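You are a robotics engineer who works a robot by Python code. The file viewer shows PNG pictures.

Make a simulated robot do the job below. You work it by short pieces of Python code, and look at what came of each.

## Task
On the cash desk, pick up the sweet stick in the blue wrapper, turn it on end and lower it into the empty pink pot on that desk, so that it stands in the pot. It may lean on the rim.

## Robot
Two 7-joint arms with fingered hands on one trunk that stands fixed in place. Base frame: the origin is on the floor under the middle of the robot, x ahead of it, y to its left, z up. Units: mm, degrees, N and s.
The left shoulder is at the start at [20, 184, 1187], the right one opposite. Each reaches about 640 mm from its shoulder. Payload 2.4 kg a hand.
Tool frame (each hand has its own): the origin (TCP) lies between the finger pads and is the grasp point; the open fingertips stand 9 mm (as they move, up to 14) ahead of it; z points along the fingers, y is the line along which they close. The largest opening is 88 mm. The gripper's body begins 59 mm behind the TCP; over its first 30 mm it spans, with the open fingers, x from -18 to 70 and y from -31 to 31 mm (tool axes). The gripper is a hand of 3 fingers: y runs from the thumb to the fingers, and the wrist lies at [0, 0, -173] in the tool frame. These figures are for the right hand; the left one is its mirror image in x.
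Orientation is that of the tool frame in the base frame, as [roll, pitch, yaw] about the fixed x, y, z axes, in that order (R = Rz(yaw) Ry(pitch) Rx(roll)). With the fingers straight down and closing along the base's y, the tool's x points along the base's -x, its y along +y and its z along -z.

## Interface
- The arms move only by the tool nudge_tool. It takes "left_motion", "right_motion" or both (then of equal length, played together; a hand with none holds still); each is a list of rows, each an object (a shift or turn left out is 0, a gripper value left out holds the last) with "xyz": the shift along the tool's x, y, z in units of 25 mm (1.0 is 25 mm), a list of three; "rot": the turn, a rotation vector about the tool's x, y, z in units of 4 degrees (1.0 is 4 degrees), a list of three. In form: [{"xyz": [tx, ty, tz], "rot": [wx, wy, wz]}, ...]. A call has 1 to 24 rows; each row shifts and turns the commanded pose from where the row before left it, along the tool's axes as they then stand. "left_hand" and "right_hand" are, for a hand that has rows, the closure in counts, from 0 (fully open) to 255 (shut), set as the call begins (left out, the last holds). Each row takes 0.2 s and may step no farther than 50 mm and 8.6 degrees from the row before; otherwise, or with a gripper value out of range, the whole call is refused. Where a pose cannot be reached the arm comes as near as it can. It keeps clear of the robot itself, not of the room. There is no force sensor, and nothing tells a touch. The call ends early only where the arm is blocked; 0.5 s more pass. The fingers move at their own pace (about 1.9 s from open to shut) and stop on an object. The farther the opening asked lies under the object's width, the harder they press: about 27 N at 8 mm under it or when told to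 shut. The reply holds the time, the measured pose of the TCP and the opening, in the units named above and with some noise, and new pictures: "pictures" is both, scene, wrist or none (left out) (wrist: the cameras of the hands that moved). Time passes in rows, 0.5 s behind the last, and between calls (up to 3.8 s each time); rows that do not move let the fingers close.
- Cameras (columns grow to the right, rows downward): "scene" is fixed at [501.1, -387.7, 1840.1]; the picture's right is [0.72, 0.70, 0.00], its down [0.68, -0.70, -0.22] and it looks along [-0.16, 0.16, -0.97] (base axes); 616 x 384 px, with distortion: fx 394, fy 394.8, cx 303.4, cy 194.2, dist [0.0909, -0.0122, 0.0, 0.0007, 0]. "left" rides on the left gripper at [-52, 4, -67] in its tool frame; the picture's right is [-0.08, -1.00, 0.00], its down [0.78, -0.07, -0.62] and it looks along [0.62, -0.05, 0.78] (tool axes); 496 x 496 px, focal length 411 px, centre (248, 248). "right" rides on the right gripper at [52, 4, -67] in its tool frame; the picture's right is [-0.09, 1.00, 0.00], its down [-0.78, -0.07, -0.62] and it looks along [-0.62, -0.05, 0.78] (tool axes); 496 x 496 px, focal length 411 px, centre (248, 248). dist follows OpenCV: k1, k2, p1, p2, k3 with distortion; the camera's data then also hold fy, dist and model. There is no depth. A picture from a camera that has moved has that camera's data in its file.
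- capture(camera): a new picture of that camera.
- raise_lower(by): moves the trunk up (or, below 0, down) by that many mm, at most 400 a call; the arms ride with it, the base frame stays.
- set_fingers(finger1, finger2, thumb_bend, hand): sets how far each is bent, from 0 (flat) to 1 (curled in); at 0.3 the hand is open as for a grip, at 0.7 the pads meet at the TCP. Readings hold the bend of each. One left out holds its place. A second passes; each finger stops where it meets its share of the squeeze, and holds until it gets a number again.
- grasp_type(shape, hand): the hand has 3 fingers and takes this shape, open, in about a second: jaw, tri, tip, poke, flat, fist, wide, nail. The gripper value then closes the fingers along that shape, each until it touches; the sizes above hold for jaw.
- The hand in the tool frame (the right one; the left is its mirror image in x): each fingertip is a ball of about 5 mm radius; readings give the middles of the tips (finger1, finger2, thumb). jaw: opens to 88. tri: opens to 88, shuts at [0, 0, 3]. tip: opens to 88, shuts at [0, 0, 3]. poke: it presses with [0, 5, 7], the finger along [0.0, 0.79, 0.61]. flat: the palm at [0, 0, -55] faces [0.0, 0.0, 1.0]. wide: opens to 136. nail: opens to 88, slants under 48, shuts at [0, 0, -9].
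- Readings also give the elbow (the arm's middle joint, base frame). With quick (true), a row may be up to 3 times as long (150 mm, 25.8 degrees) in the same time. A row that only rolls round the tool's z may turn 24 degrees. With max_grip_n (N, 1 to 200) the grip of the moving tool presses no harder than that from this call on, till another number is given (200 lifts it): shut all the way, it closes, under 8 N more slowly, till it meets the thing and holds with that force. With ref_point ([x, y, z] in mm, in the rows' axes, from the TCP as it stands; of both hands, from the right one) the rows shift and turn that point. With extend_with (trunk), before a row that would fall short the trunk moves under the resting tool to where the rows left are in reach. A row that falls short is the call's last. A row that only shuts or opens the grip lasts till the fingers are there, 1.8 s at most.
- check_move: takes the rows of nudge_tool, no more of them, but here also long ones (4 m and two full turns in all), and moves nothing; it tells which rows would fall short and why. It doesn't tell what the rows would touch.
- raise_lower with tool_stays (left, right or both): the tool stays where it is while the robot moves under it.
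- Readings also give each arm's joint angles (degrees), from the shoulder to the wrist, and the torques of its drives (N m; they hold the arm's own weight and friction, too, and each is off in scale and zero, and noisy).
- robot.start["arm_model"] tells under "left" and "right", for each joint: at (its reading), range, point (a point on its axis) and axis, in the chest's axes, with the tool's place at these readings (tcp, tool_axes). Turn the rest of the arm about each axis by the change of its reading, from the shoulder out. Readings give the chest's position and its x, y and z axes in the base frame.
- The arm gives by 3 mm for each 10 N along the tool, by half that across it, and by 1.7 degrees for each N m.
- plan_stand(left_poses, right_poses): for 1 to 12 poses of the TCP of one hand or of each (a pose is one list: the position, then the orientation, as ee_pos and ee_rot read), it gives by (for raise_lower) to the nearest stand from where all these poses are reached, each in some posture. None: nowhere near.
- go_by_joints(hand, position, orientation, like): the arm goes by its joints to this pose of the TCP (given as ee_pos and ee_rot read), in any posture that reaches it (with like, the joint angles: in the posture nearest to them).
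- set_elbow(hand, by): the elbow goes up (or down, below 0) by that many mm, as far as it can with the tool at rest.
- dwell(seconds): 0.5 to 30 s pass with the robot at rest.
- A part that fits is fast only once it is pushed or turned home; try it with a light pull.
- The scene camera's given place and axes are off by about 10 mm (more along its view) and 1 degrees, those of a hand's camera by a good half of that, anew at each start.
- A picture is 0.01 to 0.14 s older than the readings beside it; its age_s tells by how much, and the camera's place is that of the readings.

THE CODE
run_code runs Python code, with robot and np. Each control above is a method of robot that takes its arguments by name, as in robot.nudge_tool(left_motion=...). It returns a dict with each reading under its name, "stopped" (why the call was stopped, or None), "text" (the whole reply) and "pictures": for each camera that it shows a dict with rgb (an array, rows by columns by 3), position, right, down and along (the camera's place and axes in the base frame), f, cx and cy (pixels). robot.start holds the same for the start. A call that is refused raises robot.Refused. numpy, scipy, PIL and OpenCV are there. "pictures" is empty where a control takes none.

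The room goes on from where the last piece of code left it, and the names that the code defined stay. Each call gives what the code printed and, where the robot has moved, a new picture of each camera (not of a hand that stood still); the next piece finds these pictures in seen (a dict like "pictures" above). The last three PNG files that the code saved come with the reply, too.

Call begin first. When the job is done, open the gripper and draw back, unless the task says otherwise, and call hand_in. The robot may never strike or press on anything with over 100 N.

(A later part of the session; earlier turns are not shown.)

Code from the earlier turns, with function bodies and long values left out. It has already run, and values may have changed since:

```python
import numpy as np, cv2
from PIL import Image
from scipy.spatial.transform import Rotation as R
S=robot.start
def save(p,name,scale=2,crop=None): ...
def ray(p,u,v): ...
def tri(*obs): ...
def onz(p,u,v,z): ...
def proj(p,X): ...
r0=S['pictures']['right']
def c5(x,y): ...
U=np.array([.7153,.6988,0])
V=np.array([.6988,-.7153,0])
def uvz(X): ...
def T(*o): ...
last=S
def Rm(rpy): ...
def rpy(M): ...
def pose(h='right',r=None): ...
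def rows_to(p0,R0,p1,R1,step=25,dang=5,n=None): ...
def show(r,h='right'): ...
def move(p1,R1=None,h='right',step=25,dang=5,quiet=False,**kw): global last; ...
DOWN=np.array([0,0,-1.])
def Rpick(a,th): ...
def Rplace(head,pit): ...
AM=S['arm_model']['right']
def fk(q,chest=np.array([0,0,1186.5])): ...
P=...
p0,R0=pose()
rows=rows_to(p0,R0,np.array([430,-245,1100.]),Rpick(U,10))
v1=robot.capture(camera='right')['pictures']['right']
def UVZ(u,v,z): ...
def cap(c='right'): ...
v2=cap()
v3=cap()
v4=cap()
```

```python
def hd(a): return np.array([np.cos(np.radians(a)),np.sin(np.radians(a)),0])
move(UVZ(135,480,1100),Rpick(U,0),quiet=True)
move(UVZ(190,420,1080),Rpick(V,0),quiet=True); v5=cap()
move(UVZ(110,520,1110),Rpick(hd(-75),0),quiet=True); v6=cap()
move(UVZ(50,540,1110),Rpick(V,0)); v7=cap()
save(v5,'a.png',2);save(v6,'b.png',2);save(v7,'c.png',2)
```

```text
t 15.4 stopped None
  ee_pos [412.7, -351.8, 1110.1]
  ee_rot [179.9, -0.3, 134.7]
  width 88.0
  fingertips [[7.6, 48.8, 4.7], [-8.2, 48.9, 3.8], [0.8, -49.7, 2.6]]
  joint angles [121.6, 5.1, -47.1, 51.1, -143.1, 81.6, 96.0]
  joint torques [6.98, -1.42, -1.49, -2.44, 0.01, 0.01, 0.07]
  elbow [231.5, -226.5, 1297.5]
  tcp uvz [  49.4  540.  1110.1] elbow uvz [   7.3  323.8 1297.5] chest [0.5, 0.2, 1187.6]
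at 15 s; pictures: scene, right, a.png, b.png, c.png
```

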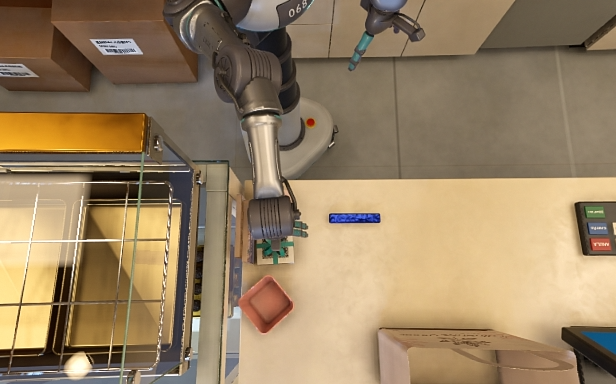

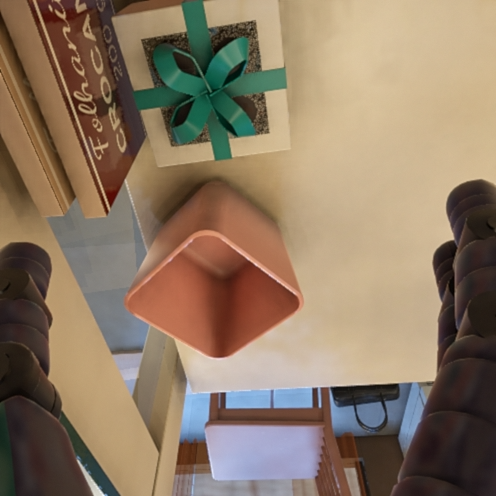

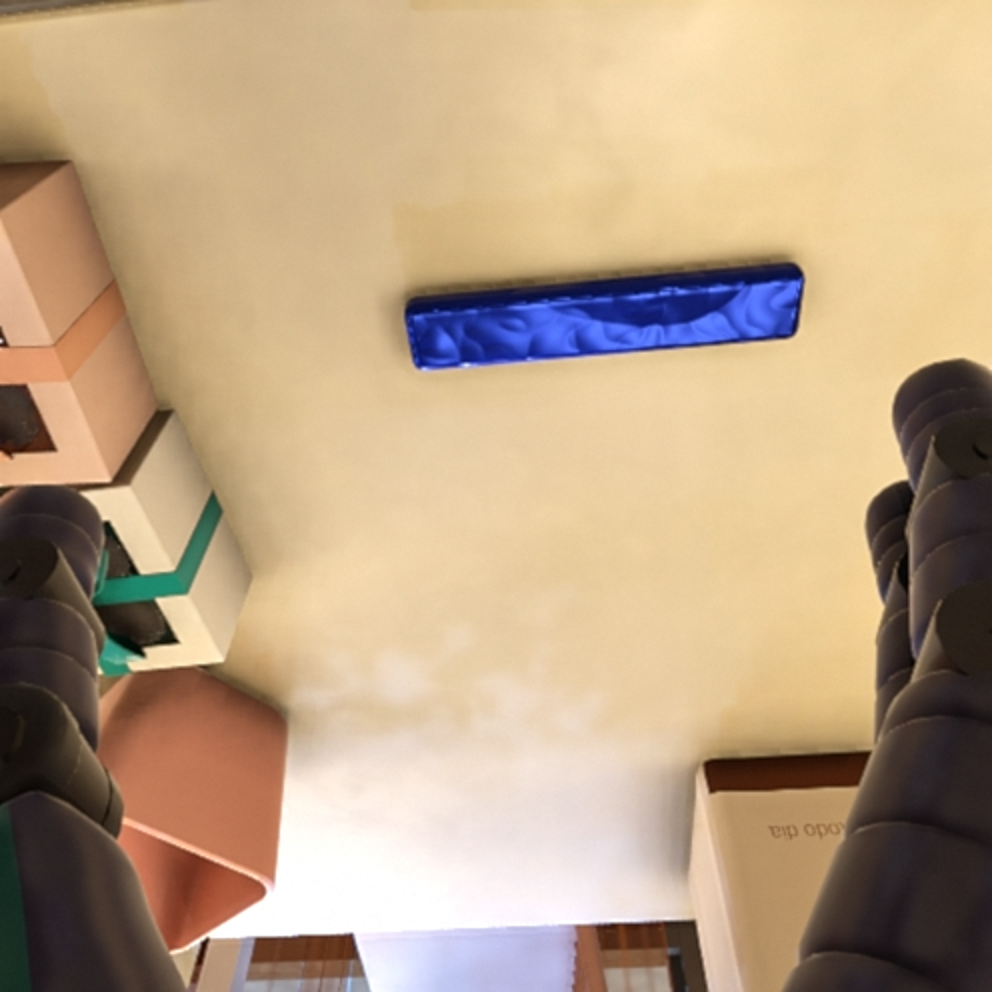

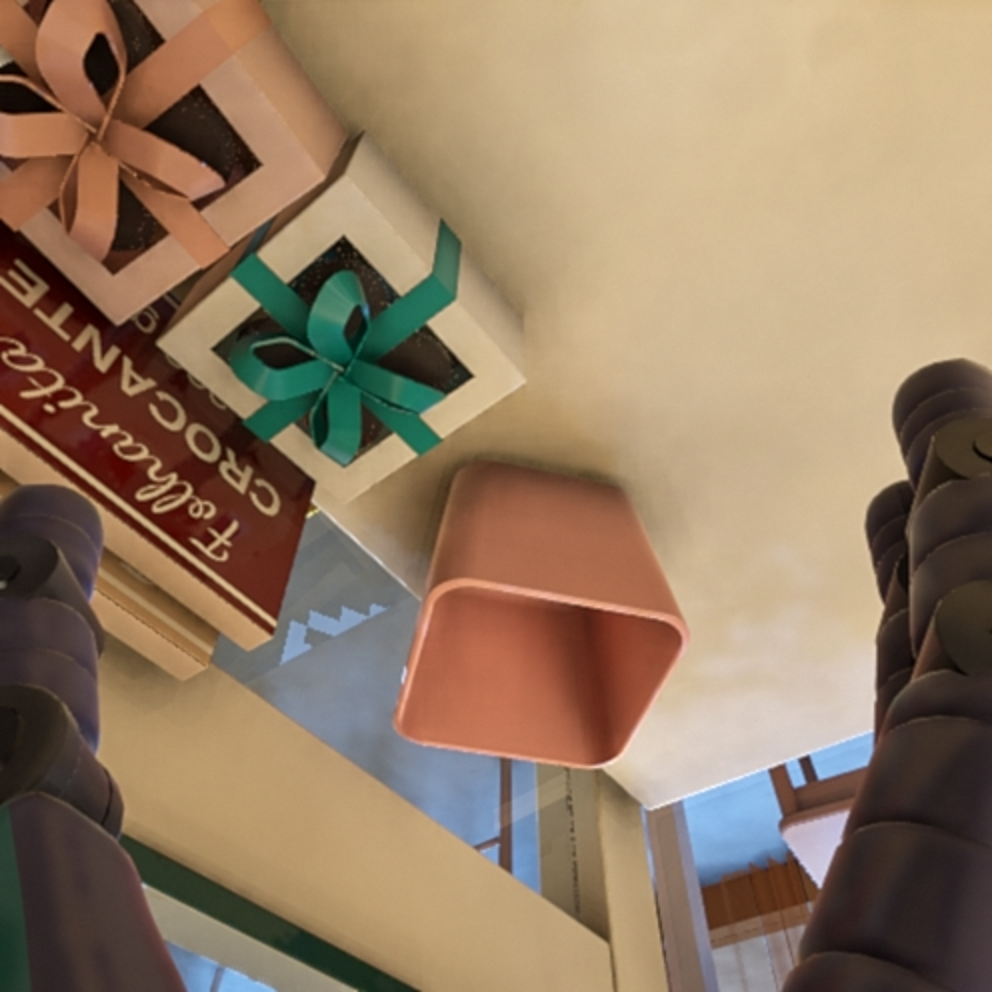

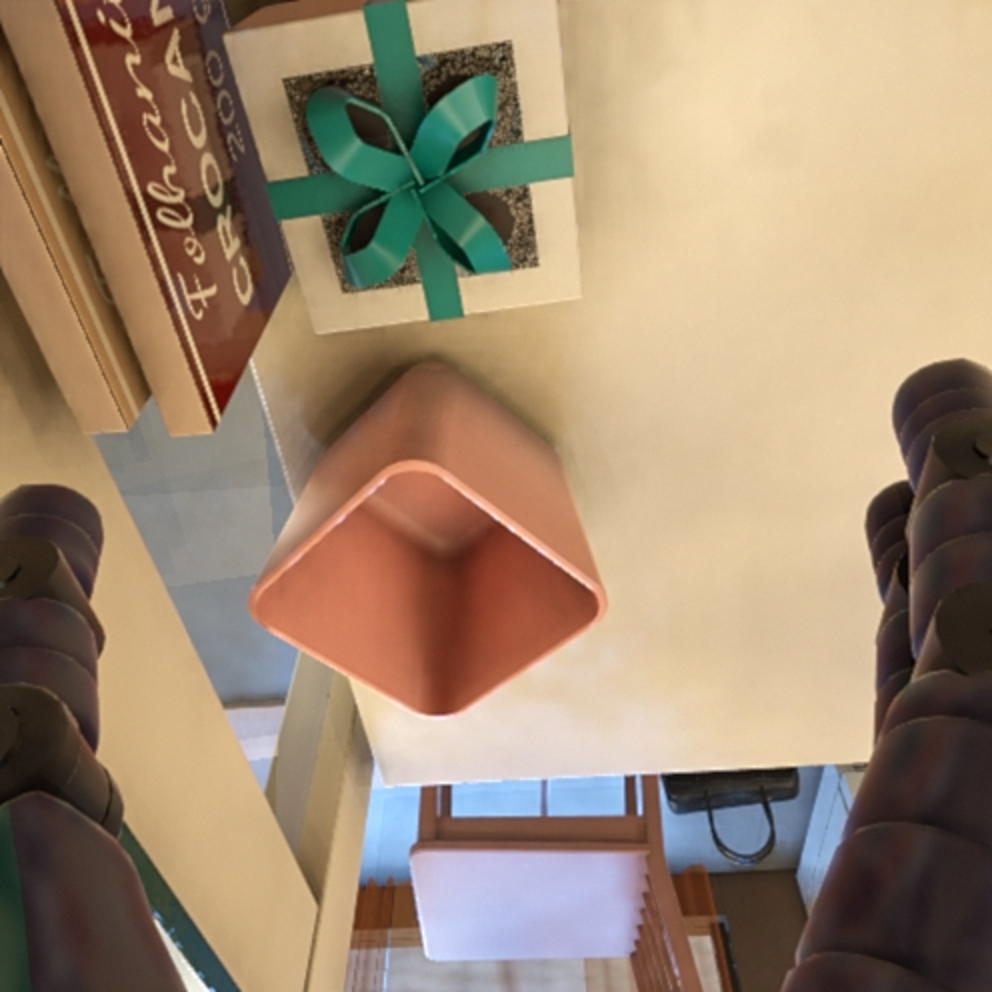

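```python
from scipy.optimize import least_squares
p7,R7=pose()
# nominal camera in tool frame
Cn=R7.T@np.column_stack([v7['right'],v7['down'],v7['along']]); cn=R7.T@(v7['position']-p7)
print(Cn.round(3),cn)
def corr(p,e):
    C=np.column_stack([p['right'],p['down'],p['along']])
    q=dict(p);q['position']=np.array(p['position'])+C@e[:3]
    C2=C@R.from_rotvec(np.radians(e[3:6])).as_matrix()
    q['right'],q['down'],q['along']=C2.T
    return q
def projN(p,X):
    d=np.atleast_2d(X)-p['position'];z=d@p['along']
    return np.column_stack([p['cx']+p['f']*(d@p['right'])/z,p['cy']+p['f']*(d@p['down'])/z])
def bluecont(p):
    im=p['rgb'].astype(float)
    g=cv2.resize(im[...,0]+im[...,1]-1.0*im[...,2],None,fx=4,fy=4,interpolation=cv2.INTER_CUBIC)
    core=((im[...,2]>im[...,0]+60)&(im[...,2]>im[...,1]+50)).astype(np.uint8)
    n,lab,st,_=cv2.connectedComponentsWithStats(core);k=1+np.argmax(st[1:,4])
    reg=cv2.dilate((lab==k).astype(np.uint8),np.ones((25,25),np.uint8))
    r=cv2.resize(im[...,0],None,fx=4,fy=4,interpolation=cv2.INTER_CUBIC)
    ring=(reg>0)&(cv2.erode(reg,np.ones((5,5),np.uint8))==0)
    th=0.5*np.median(im[...,0][ring])*0.9+10
    m=((r<th)&(cv2.resize(reg,None,fx=4,fy=4,interpolation=cv2.INTER_NEAREST)>0)).astype(np.uint8)
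    cs,_=cv2.findContours(m,cv2.RETR_EXTERNAL,cv2.CHAIN_APPROX_NONE)
    c=max(cs,key=cv2.contourArea)[:,0,:]
    return (c+.5)/4-.5
views=[r0,v2,v3,v4,v5]
conts=[bluecont(p) for p in views]
ang=np.radians(np.arange(0,360,5));D=np.column_stack([np.cos(ang),np.sin(ang)])
# sphere samples
ii=np.arange(400)+.5;ph=np.arccos(1-2*ii/400);th_=np.pi*(1+5**.5)*ii
SP=np.column_stack([np.cos(th_)*np.sin(ph),np.sin(th_)*np.sin(ph),np.cos(ph)])
def boxpts(c,M,dim,r):
    out=[]
    for s in np.array(np.meshgrid([-1,1],[-1,1],[-1,1])).T.reshape(-1,3):
        out.append(s*(np.array(dim)/2-r)+SP*r)
    return c+np.vstack(out)@M.T
def h2(x,y): return ((x+.5)/2-.5,(y+.5)/2-.5)
feat={'g_far_r':[(r0,452,424),(v5,224,661),(v6,526,382),(v7,581,297)],
 'g_far_l':[(r0,324,344),(v6,341,506),(v7,316,334)],
 'g_near_l':[(r0,409,217),(v6,157,343),(v7,224,34)],
 'g_near_r':[(r0,545,312),(v5,129,486),(v6,344,175)],
 'g_bot_near':[(v5,174,410),(v6,364,131)],
 'g_bot_far':[(v5,252,575),(v6,524,315)],
 'tab_corner':[(v6,648,810),(v7,385,786)],
 'p_far_r':[(r0,543,306),(v5,110,482),(v6,326,176)]}
X0={k:tri(*[(p,*h2(x,y)) for p,x,y in o]) for k,o in feat.items()}
for k in X0: print(k,X0[k],uvz(X0[k][0]))
tipsT=np.array([[7.8,48.9,3.6],[-8.1,48.9,3.6],[0.3,-49.6,3]])
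print('tips px(2x)',projN(v7,p7+tipsT@R7.T)*2+.5)
def res(x,use_e=1):
    e=x[:6]*use_e;c=x[6:9];M=R.from_euler('z',x[9],degrees=True).as_matrix();dim=x[10:13];r=x[13]
    P=boxpts(c,M,dim,r);out=[x[:3]/3,x[3:6]/.5]
    for p,cc in zip(views,conts):
        q=projN(corr(p,e),P)
        out.append(((q@D.T).max(0)-(cc@D.T).max(0))*0.3)
    for i,(k,o) in enumerate(feat.items()):
        for p,a,b in o:
            out.append((projN(corr(p,e),x[14+3*i:17+3*i])[0]-h2(a,b))*.8)
    return np.concatenate(out)
x0=np.r_[np.zeros(6),480,-197,930,44.3,120,22,12,3,np.concatenate([X0[k][0] for k in feat])]
for ue in (0,1):
    s=least_squares(res,x0,args=(ue,));x=s.x
    print('cost',s.cost,'e',x[:6].round(2),'c',x[6:9].round(1),uvz(x[6:9]),'yaw,dim,r',x[9:14].round(1))
    for i,k in enumerate(feat): print('  ',k,uvz(x[14+3*i:17+3*i]))
E=x[:6]
print('tips px(2x)',projN(corr(v7,E),p7+tipsT@R7.T)*2+.5)
```

```text
[[-0.082 -0.782 -0.618]
 [ 0.997 -0.065 -0.05 ]
 [-0.001 -0.62   0.784]] [ 52.20786632   5.00705247 -66.81892038]
g_far_r (array([ 465.6, -372.6,  948.5]), [1.6, 2.3, 2.5, 1.8]) [ 72.7 591.9 948.5]
g_far_l (array([ 409.4, -430.4,  954.7]), [1.5, 0.8, 2.2]) [ -7.9 594.  954.7]
g_near_l (array([ 349.9, -378.5,  950.4]), [1.6, 0.9, 2.3]) [-14.2 515.3 950.4]
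g_near_r (array([ 404. , -317.2,  948.3]), [1.2, 2.5, 2.3]) [ 67.3 509.2 948.3]
g_bot_near (array([ 404.5, -318.7,  903.2]), [2.4, 2.4]) [ 66.6 510.6 903.2]
g_bot_far (array([ 465.6, -372.6,  902.1]), [1.7, 1.7]) [ 72.7 591.9 902.1]
tab_corner (array([ 595.1, -663.9,  916.1]), [0.2, 0.2]) [-38.3 890.7 916.1]
p_far_r (array([ 399.4, -317.9,  950.1]), [0.7, 2.1, 2.1]) [ 63.5 506.5 950.1]
tips px(2x) [[979.22340425 375.86942599]
 [938.54280899 501.99023925]
 [ 36.06088665 503.97094022]]
cost 97.021387311016 e [0. 0. 0. 0. 0. 0.] c [ 492.9 -193.6  910.6] [217.3 482.9 910.6] yaw,dim,r [ 45.  118.9  21.4  16.4   3.9]
   g_far_r [ 72.1 592.9 947.2]
   g_far_l [ -7.8 594.4 955.1]
   g_near_l [-14.3 516.2 950.3]
   g_near_r [ 67.  509.8 947.9]
   g_bot_near [ 66.5 510.6 903. ]
   g_bot_far [ 72.4 592.  901.6]
   tab_corner [-38.4 891.1 915.9]
   p_far_r [ 63.2 506.9 949.6]
cost 25.671037580020723 e [ 0.89 -3.98 -2.14 -0.02 -0.27  0.3 ] c [ 492.8 -193.5  905. ] [217.3 482.7 905. ] yaw,dim,r [ 44.7 123.6  22.8  15.    4.6]
   g_far_r [ 72.  590.3 944.1]
   g_far_l [ -9.9 593.7 947.3]
   g_near_l [-15.6 512.8 943.5]
   g_near_r [ 66.9 506.7 943.9]
   g_bot_near [ 67.9 506.3 902. ]
   g_bot_far [ 73.5 587.6 901.2]
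   tab_corner [-42.5 896.4 908.9]
   p_far_r [ 63.  503.8 945.7]
tips px(2x) [[962.57217265 415.4786858 ]
 [925.51385099 534.65747207]
 [ 44.11196707 541.33297275]]
at 15 s; pictures: none, as the robot has not moved
```

```python
move(UVZ(150,483,1080),Rpick(hd(44.7),0),quiet=True)
move(UVZ(170,483,985),Rpick(hd(44.7),8),right_hand=120)
last=robot.dwell(seconds=0.5);show(last)
v8=cap();r8=last
save(v8,'a.png',2)
```

```text
t 20.9 stopped None
  ee_pos [459.1, -227.5, 984.9]
  ee_rot [-179.9, 7.7, -135.4]
  width 49.0
  fingertips [[8.8, 27.5, 2.5], [-8.2, 27.3, 3.0], [-0.1, -30.2, 3.2]]
  joint angles [110.5, -5.7, -28.9, 58.4, -137.6, 57.3, 16.7]
  joint torques [6.78, 0.25, -1.45, -2.8, 0.05, -0.02, 0.1]
  elbow [251.6, -173.6, 1249.3]
  tcp uvz [169.4 483.5 984.9] elbow uvz [  58.7  300.  1249.3] chest [0.5, -0.7, 1187.3]
t 21.4 stopped None
  ee_pos [459.2, -227.5, 984.6]
  ee_rot [-179.8, 7.6, -135.5]
  width 47.9
  fingertips [[7.5, 27.5, 3.8], [-7.6, 27.3, 3.9], [-0.1, -30.2, 3.2]]
  joint angles [110.4, -5.7, -28.9, 58.3, -137.6, 57.3, 16.8]
  joint torques [7.67, -0.33, -1.33, -2.5, 0.03, 0.0, 0.06]
  elbow [251.6, -173.6, 1249.3]
  tcp uvz [169.5 483.6 984.6] elbow uvz [  58.7  300.  1249.3] chest [0.4, -0.7, 1187.3]
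at 21 s; pictures: scene, right, a.png
```

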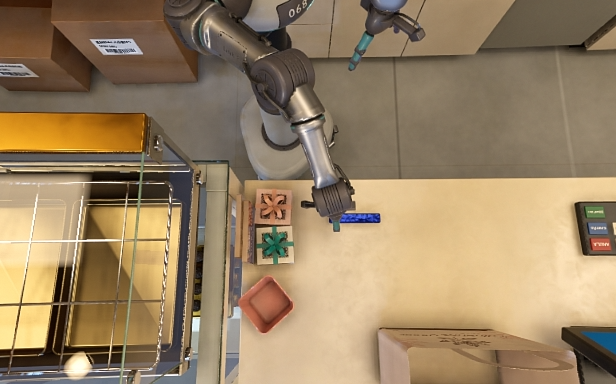

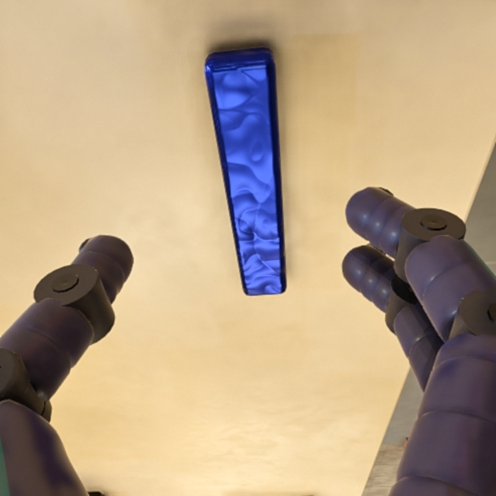

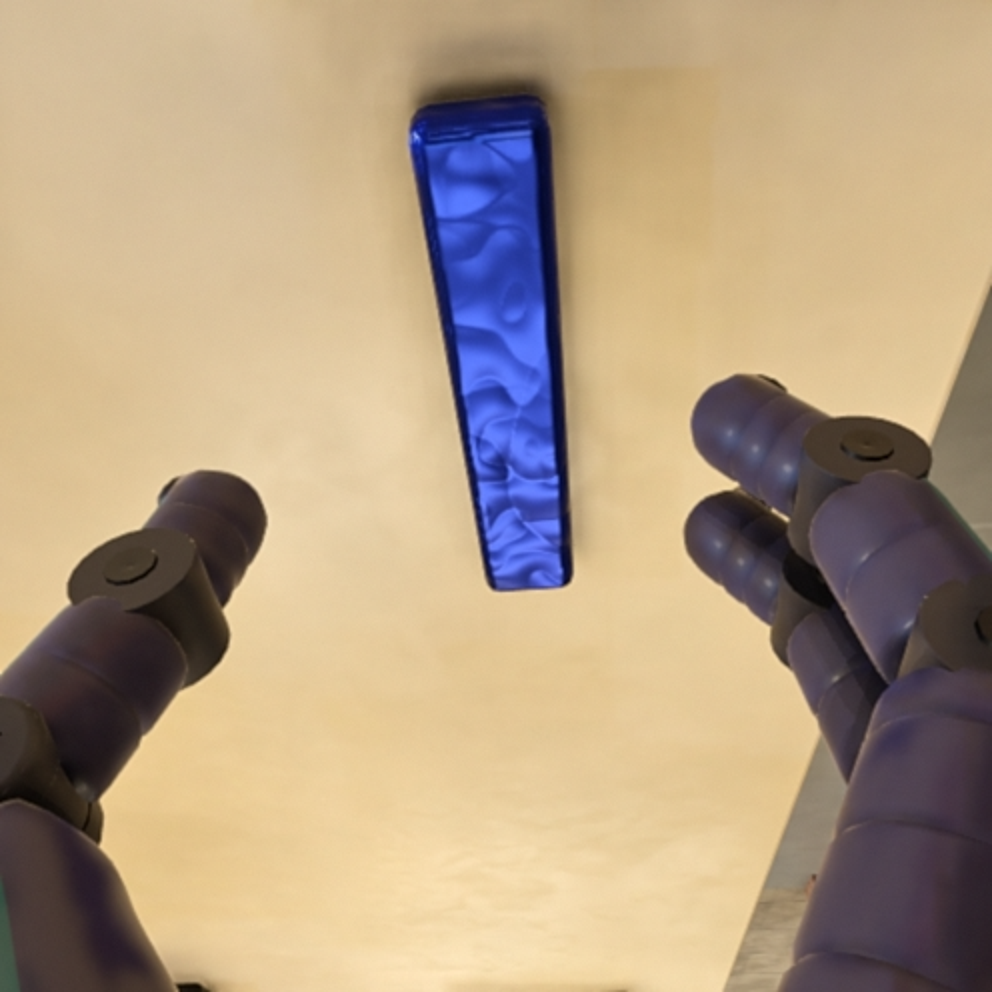

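```python
p8,R8=pose(r=r8)
views=[r0,v2,v3,v4,v5,v8];conts=[bluecont(p) for p in views]
tipobs=[(v8,p8,R8,[8,27.4,3.3],[(0,-1,692),(1,-1,374)]),(v8,p8,R8,[-8,27.4,3.3],[(0,-1,684),(1,-1,490)]),(v8,p8,R8,[0,-30.2,3.1],[(0,1,267),(1,-1,470)]),
(v7,p7,R7,[8,49,3.3],[(0,-1,892),(1,-1,359)]),(v7,p7,R7,[-8,49,3.3],[(0,-1,866),(1,-1,482)]),(v7,p7,R7,[0,-49.7,3],[(0,1,103),(1,-1,485)])]
def res2(x):
    out=[res(x[:-1])];e=x[:6]
    for p,pp,RR,t,ob in tipobs:
        q=projN(corr(p,e),pp+(np.array(t)+SP*x[-1])@RR.T)*2+.5
        for ax,sg,val in ob: out.append([(sg*(sg*q[:,ax]).max()-val)/5])
    zb=x[8]-x[12]/2
    out.append([(x[14+3*4+2]-zb)/1,(x[14+3*5+2]-zb)/1,(x[14+3*6+2]-zb)/3,(x[-1]-5.2)/.5])
    return np.concatenate(out)
s=least_squares(res2,np.r_[x,5.2]);x2=s.x
print('cost',s.cost,'e',x2[:6].round(2),'c',x2[6:9].round(1),uvz(x2[6:9]),'yaw,dim,r',x2[9:14].round(1),x2[-1])
for i,k in enumerate(feat): print('  ',k,uvz(x2[14+3*i:17+3*i]))
print(res2(x2)[-16:].round(1))
E=x2[:6]
# pot rim outer edge points (2x px)
rim={0:(r0,[(168,458),(180,441),(250,439),(325,439),(343,452),(353,510),(359,555),(345,571),(280,572),(215,571),(200,558),(185,510)]),
1:(v6,[(425,598),(440,581),(470,578),(570,595),(665,614),(688,635),(655,700),(622,757),(595,768),(500,755),(410,740),(395,722),(408,660)]),
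2:(v7,[(415,460),(440,467),(520,526),(598,584),(607,604),(595,624),(530,668),(465,709),(437,716),(410,709),(335,668),(260,624),(250,604),(260,584),(325,523),(390,467)])}
def sdbox(P,c,yaw,a,r):
    M=R.from_euler('z',yaw,degrees=True).as_matrix()[:2,:2];q=np.abs((P[:,:2]-c[:2])@M)-(a/2-r)
    return np.linalg.norm(np.maximum(q,0),axis=1)+np.minimum(q.max(1),0)-r
def resp(y):
    return np.concatenate([sdbox(np.array([onz(corr(p,E),*h2(a,b),y[2]) for a,b in pts]),y[:2],y[3],y[4],y[5]) for p,pts in rim.values()])
def onz(p,u,v,z):
    o,d=ray(p,u,v);return o+d*(z-o[2])/d[2]
sp=least_squares(resp,[485,-470,985,-4,88,10]);print('pot',sp.x.round(1),uvz(sp.x[:3]),np.abs(sp.fun).max())
POT=sp.x
zt=x2[8]-x2[12]/2
for a,b in [(433,362),(556,450),(325,455)]: print('pot foot',uvz(onz(corr(v7,E),*h2(a,b),zt)))
for z in (zt+2,zt+5,zt+10,zt+15): print('inner far corner',uvz(onz(corr(v7,E),*h2(445,556),z)))
print('card',T((corr(v7,E),*h2(215,433)),(corr(v6,E),*h2(274,636)),(corr(r0,E),*h2(277,382))))
print('bow',T((corr(v7,E),*h2(420,188)),(corr(v6,E),*h2(340,368)),(corr(r0,E),*h2(432,335))))
```

```text
cost 42.49126126936986 e [ 0.44 -3.65 -3.83 -0.12 -0.16  0.21] c [ 492.4 -193.4  906.8] [217.1 482.4 906.8] yaw,dim,r [ 44.8 124.   22.7  13.2   3.8] 5.187958391071405
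   g_far_r [ 72.2 590.  945.8]
   g_far_l [ -9.8 593.5 949. ]
   g_near_l [-15.7 512.6 945.2]
   g_near_r [ 67.  506.4 945.7]
   g_bot_near [ 67.  506.9 900.6]
   g_bot_far [ 72.9 588.8 900.4]
   tab_corner [-46.4 911.  901.6]
   p_far_r [ 63.1 503.4 947.5]
[-1.4 -2.2 -1.2 -1.  -0.6 -0.7  2.   0.6  1.2  0.8  0.3  1.5  0.5  0.3
  0.5 -0. ]
pot [ 485.  -473.2  985.3   -4.3   92.9   13.6] [ 16.2 677.4 985.3] 2.2096836875887043
pot foot [ 19.1 633.6 900.1]
pot foot [ 64.3 678.3 900.1]
pot foot [-31.  672.9 900.1]
inner far corner [ 12.1 731.2 902.1]
inner far corner [ 12.5 728.5 905.1]
inner far corner [ 13.3 724.  910.1]
inner far corner [ 14.1 719.5 915.1]
card (array([ 395.3, -440.9, 1004.7]), array([ -25.3,  591.6, 1004.7]), [0.9, 1.2, 0.4])
bow (array([ 405.3, -374.2,  951.4]), array([ 28.4, 550.9, 951.4]), [1.9, 2.1, 0.3])
at 21 s; pictures: none, as the robot has not moved
```

```python
RP=Rpick(hd(44.8),8)
move(UVZ(172,481.5,932),RP,step=15)
v9=cap();p9,R9=pose()
def overlay(p,pts,name,col=(255,0,0),scale=2,hull=False,extra=None):
    im=np.ascontiguousarray(np.array(Image.fromarray(p['rgb']).resize((p['rgb'].shape[1]*scale,p['rgb'].shape[0]*scale),Image.BICUBIC)))
    for P in pts:
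        q=((projN(p,P)+.5)*scale-.5)
        if hull: cv2.polylines(im,[cv2.convexHull(q.astype(np.float32)).astype(np.int32)],True,col,1)
        else:
            for a in q: cv2.circle(im,tuple(int(round(t)) for t in a),2,col,-1)
    Image.fromarray(im).save(name)
STK=boxpts(x2[6:9],R.from_euler('z',x2[9],degrees=True).as_matrix(),x2[10:13],x2[13])
overlay(corr(v9,E),[STK],'a.png',hull=True)
```

```text
t 22.7 stopped None
  ee_pos [460.1, -225.0, 932.0]
  ee_rot [-179.9, 8.0, -135.0]
  width 47.9
  fingertips [[8.5, 29.4, 3.9], [-8.0, 29.4, 4.0], [0.1, -29.0, 3.5]]
  joint angles [102.0, -4.7, -27.8, 54.4, -135.2, 52.1, 15.4]
  joint torques [7.86, 0.07, -1.24, -2.19, 0.07, 0.0, 0.06]
  elbow [259.9, -176.8, 1214.5]
  tcp uvz [171.9 482.5 932. ] elbow uvz [  62.4  308.1 1214.5] chest [0.4, -0.7, 1187.3]
at 23 s; pictures: scene, right, a.png
```

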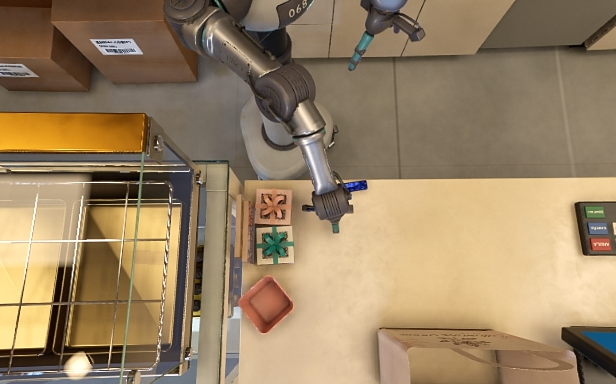

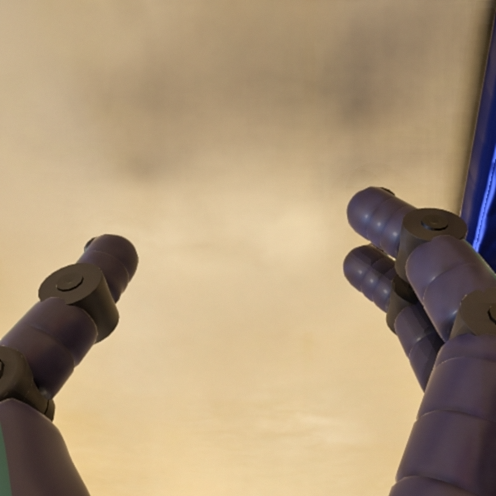

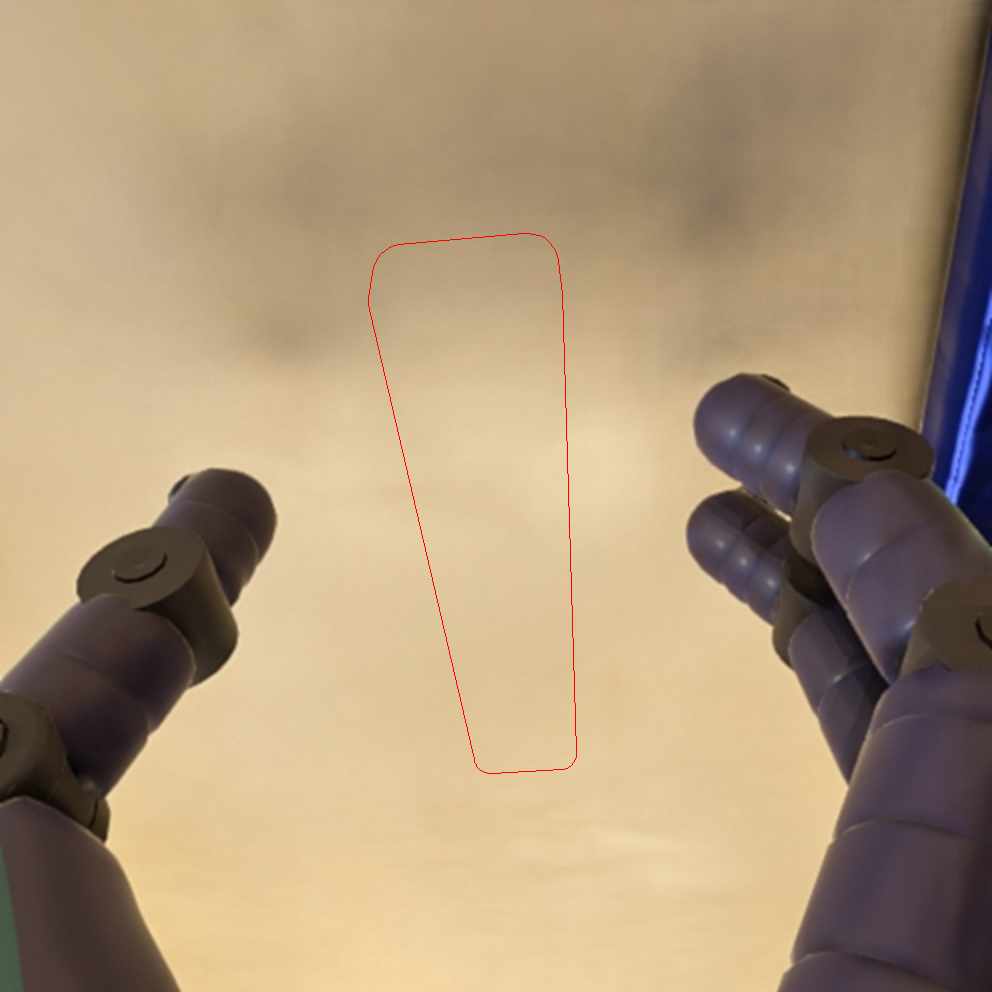

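```python
s1=cap('scene')
move(UVZ(172,481.5,1040),RP,step=20)
s2=cap('scene');v10=cap()
save(s1,'a.png',5,(230,140,430,290));save(s2,'b.png',5,(230,140,430,290));save(v10,'c.png',2)
```

```text
t 24.2 stopped None
  ee_pos [458.2, -223.0, 1041.3]
  ee_rot [-179.9, 8.0, -135.0]
  width 47.9
  fingertips [[8.5, 29.4, 3.9], [-8.0, 29.4, 4.0], [0.1, -29.0, 3.5]]
  joint angles [118.3, -6.8, -29.6, 59.9, -139.8, 63.4, 18.0]
  joint torques [6.96, -0.46, -1.51, -2.93, 0.06, 0.05, 0.09]
  elbow [241.2, -166.5, 1277.7]
  tcp uvz [ 171.9  479.7 1041.3] elbow uvz [  56.2  287.6 1277.7] chest [0.8, -0.5, 1187.5]
at 24 s; pictures: scene, right, a.png, b.png, c.png
```

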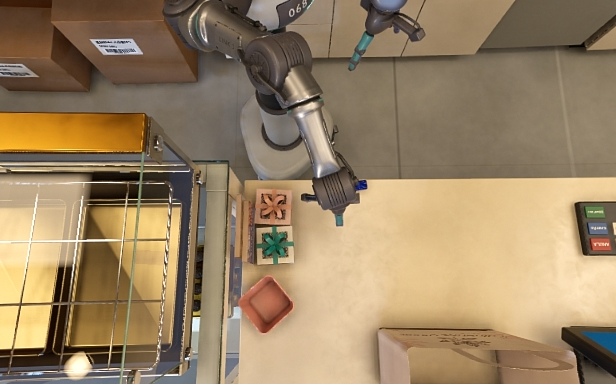

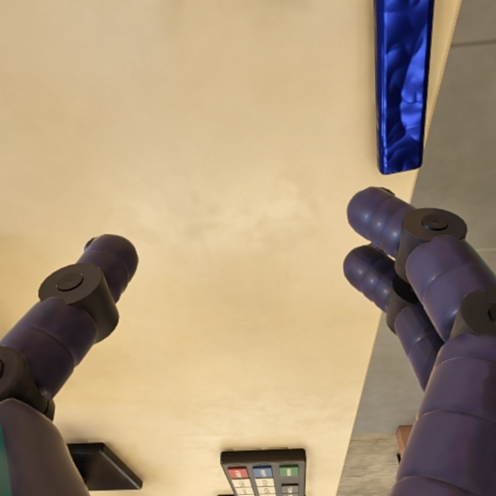

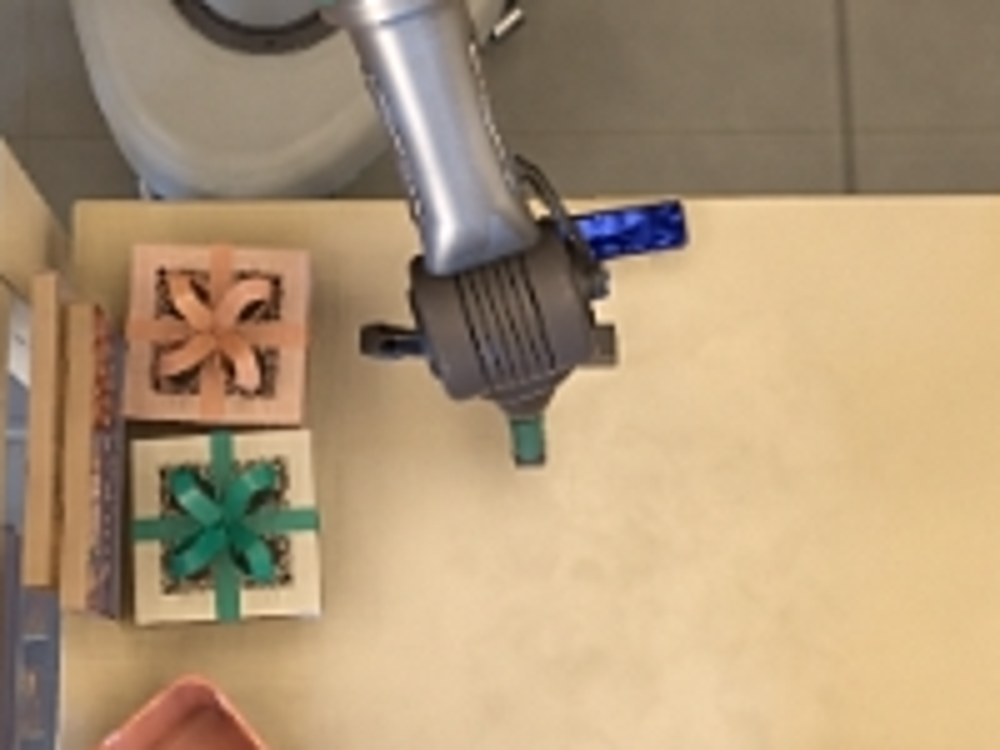

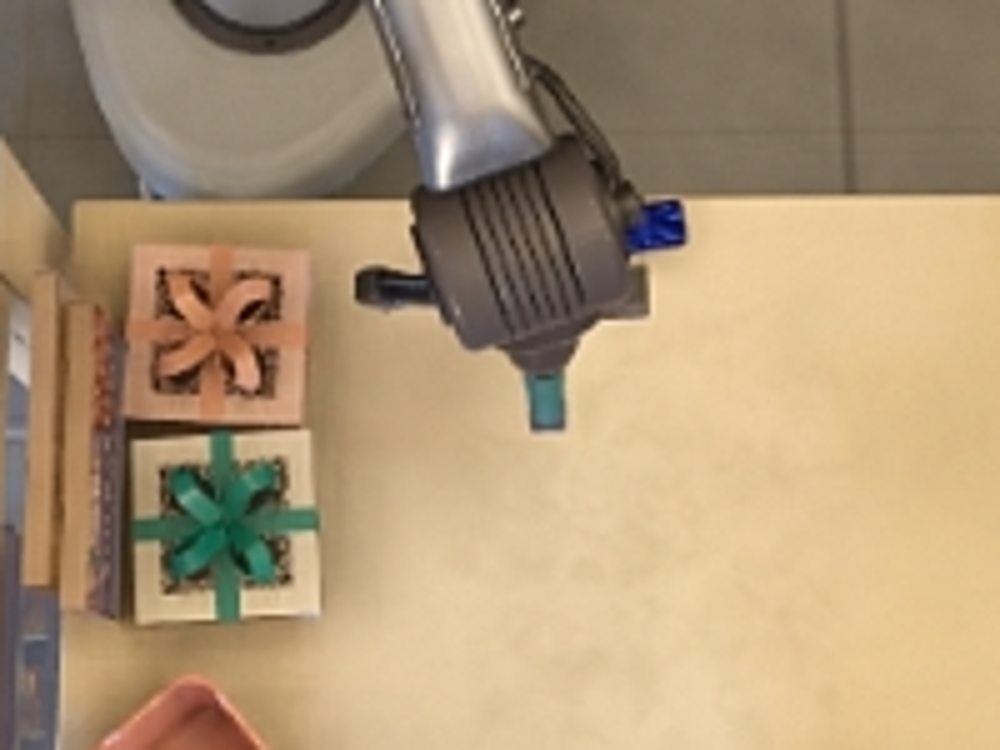

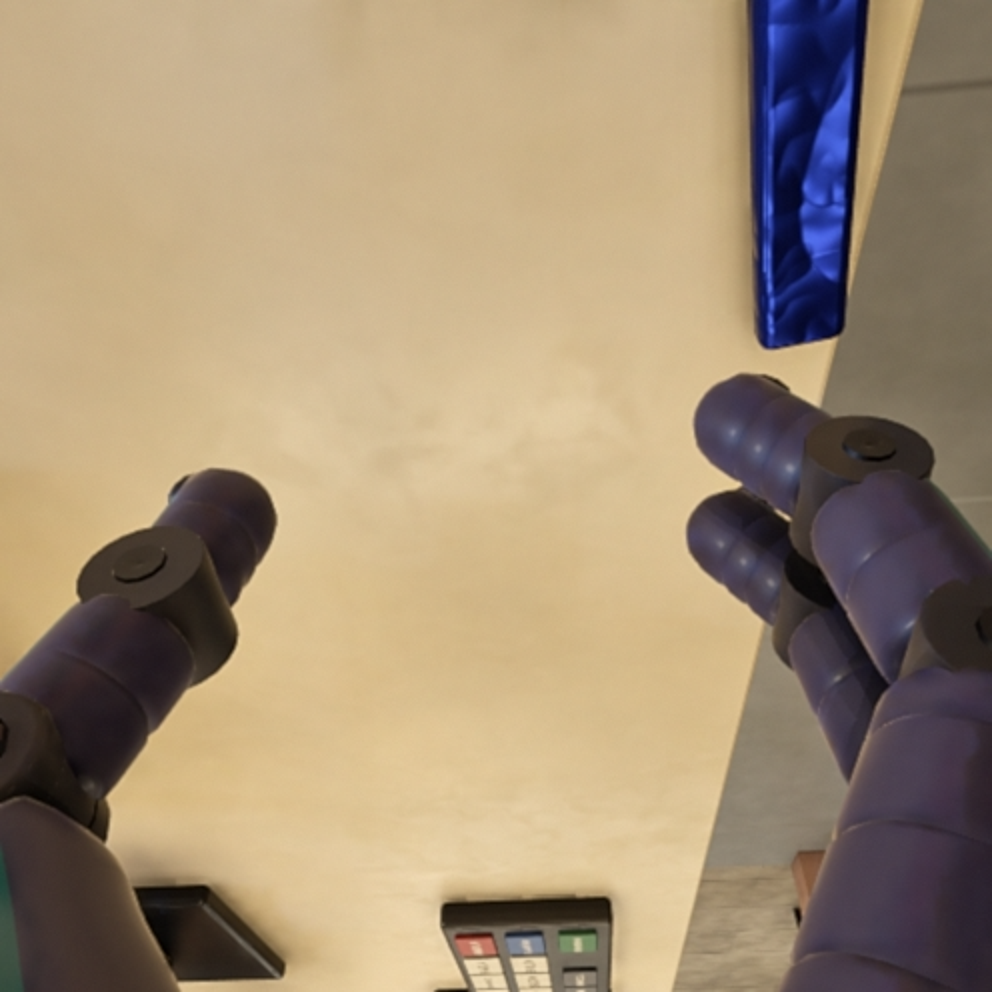

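```python
move(UVZ(125,425,1030),Rpick(hd(52),0),quiet=True);w1=cap()
move(UVZ(135,415,985),Rpick(hd(52),4));w2=cap()
def fitstick(vs,c0,yaw0,free=False):
    cs=[bluecont(p) for p in vs]
    def f(y):
        c=np.r_[y[:2],y[3] if free else x2[8]]
        P=boxpts(c,R.from_euler('z',y[2],degrees=True).as_matrix(),x2[10:13],x2[13])
        return np.concatenate([((projN(corr(p,E),P)@D.T).max(0)-(cc@D.T).max(0)) for p,cc in zip(vs,cs)]+[[(y[3]-x2[8])*1e-3]])
    s=least_squares(f,np.r_[c0[:2],yaw0,x2[8]]);y=s.x
    c=np.r_[y[:2],y[3]];print('stick',c.round(1),uvz(c),'yaw',y[2].round(1),'rms px',np.sqrt((s.fun**2).mean()).round(2))
    return c,y[2]
cS,yS=fitstick([w1,w2],UVZ(185,410,0),52,True)
cS,yS=fitstick([w1,w2],UVZ(185,410,0),52)
STK=boxpts(cS,R.from_euler('z',yS,degrees=True).as_matrix(),x2[10:13],x2[13])
overlay(corr(w1,E),[STK],'a.png',hull=True);overlay(corr(w2,E),[STK],'b.png',hull=True)
print('ends',uvz(cS-62*hd(yS)),uvz(cS+62*hd(yS)))
```

```text
t 26.0 stopped None
  ee_pos [386.7, -203.8, 985.2]
  ee_rot [179.6, 3.7, -128.0]
  width 47.9
  fingertips [[8.5, 29.4, 3.9], [-8.0, 29.4, 4.0], [0.1, -29.0, 3.5]]
  joint angles [124.1, -14.3, -23.3, 89.9, -134.9, 45.4, 1.7]
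  joint torques [6.72, 0.67, -1.28, -1.94, 0.09, -0.05, 0.03]
  elbow [228.4, -132.1, 1300.1]
  tcp uvz [134.2 416.  985.2] elbow uvz [  71.1  254.1 1300.1] chest [0.9, -0.6, 1187.5]
stick [ 418.7 -159.4  905. ] [188.1 406.6 905. ] yaw 53.5 rms px 1.04
stick [ 418.2 -160.   906.8] [187.3 406.7 906.8] yaw 53.5 rms px 1.34
ends [126.1 416.6 906.8] [248.5 396.8 906.8]
at 26 s; pictures: scene, right, a.png, b.png
```

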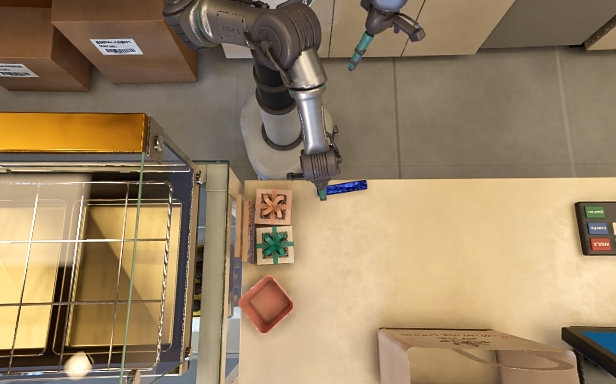

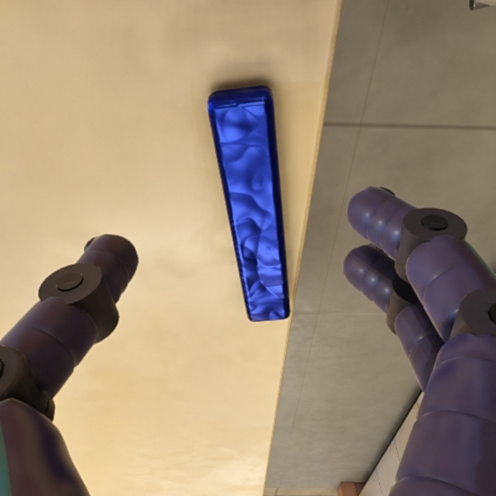

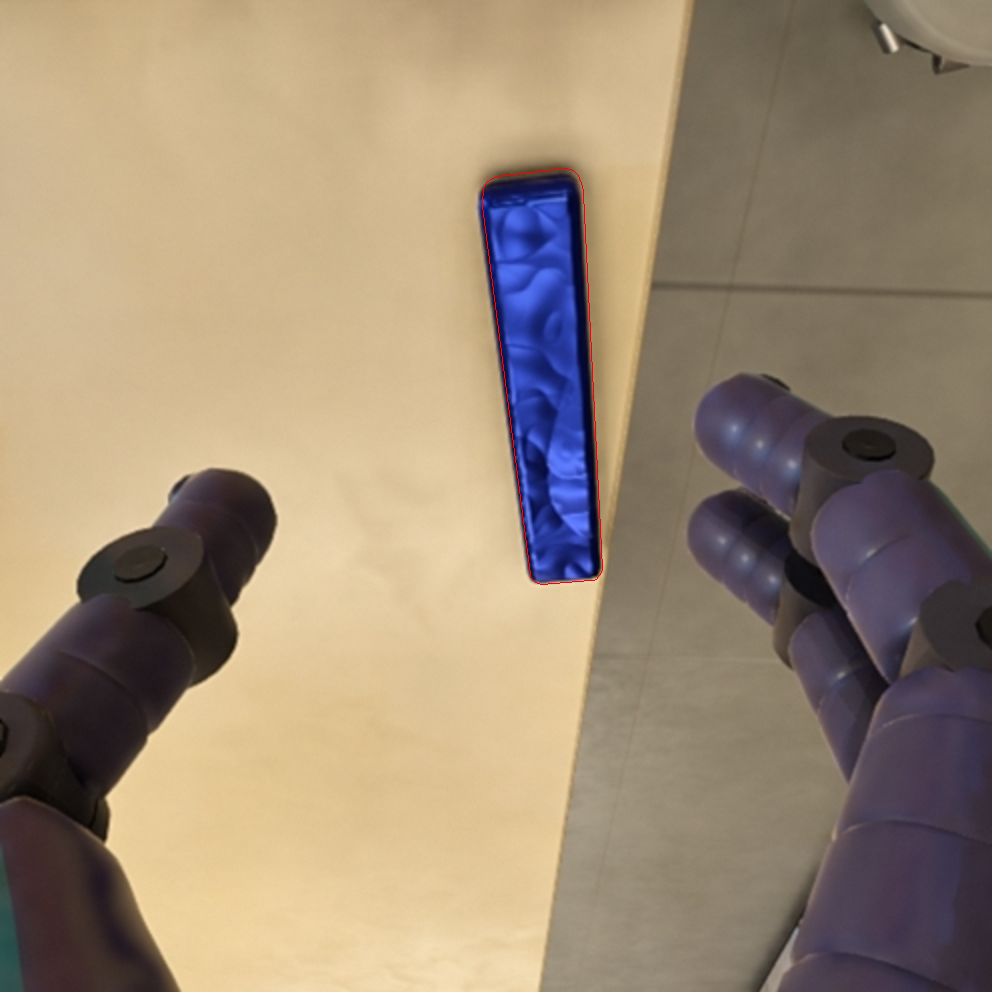

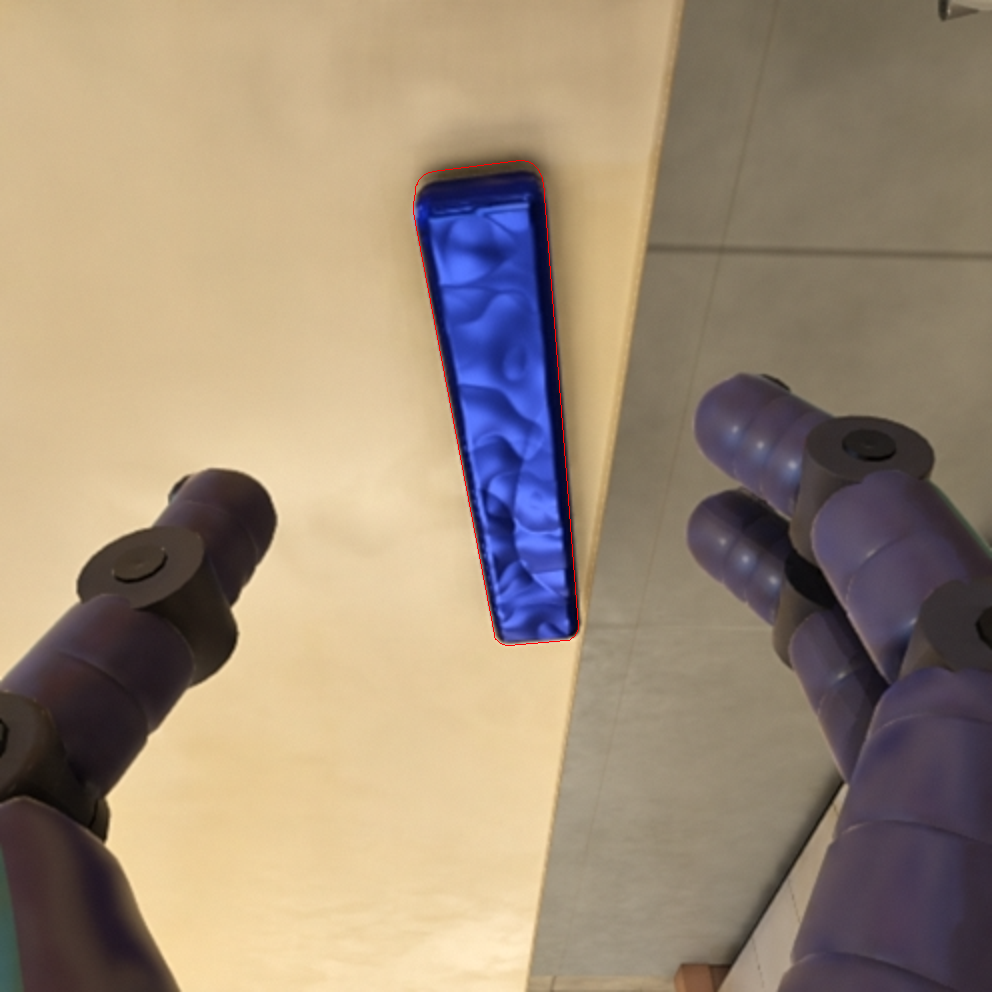

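```python
RP=Rpick(hd(53.5),8)
G=np.r_[(cS-43*hd(53.5))[:2],0]
Z=np.array([0,0,1.])
move(G+955*Z,RP,step=10,quiet=True);w3=cap()
move(G+935*Z,RP,step=7);w4=cap()
overlay(corr(w3,E),[STK],'a.png',hull=True);overlay(corr(w4,E),[STK],'b.png',hull=True)
save(cap('scene'),'c.png',5,(230,140,430,290))
print(G)
```

```text
t 28.2 stopped None
  ee_pos [392.3, -196.5, 935.8]
  ee_rot [-179.8, 7.9, -126.9]
  width 47.9
  fingertips [[8.5, 29.4, 3.9], [-8.0, 29.4, 4.0], [0.1, -29.0, 3.5]]
  joint angles [117.5, -8.8, -17.2, 87.8, -132.3, 35.5, -3.2]
  joint torques [6.7, 0.24, -0.9, -1.8, 0.08, -0.06, 0.04]
  elbow [241.8, -159.1, 1272.7]
  tcp uvz [143.3 414.7 935.8] elbow uvz [  61.8  282.8 1272.7] chest [0.6, 0.9, 1186.2]
[ 392.616353   -194.54314453    0.        ]
at 28 s; pictures: scene, right, a.png, b.png, c.png
```

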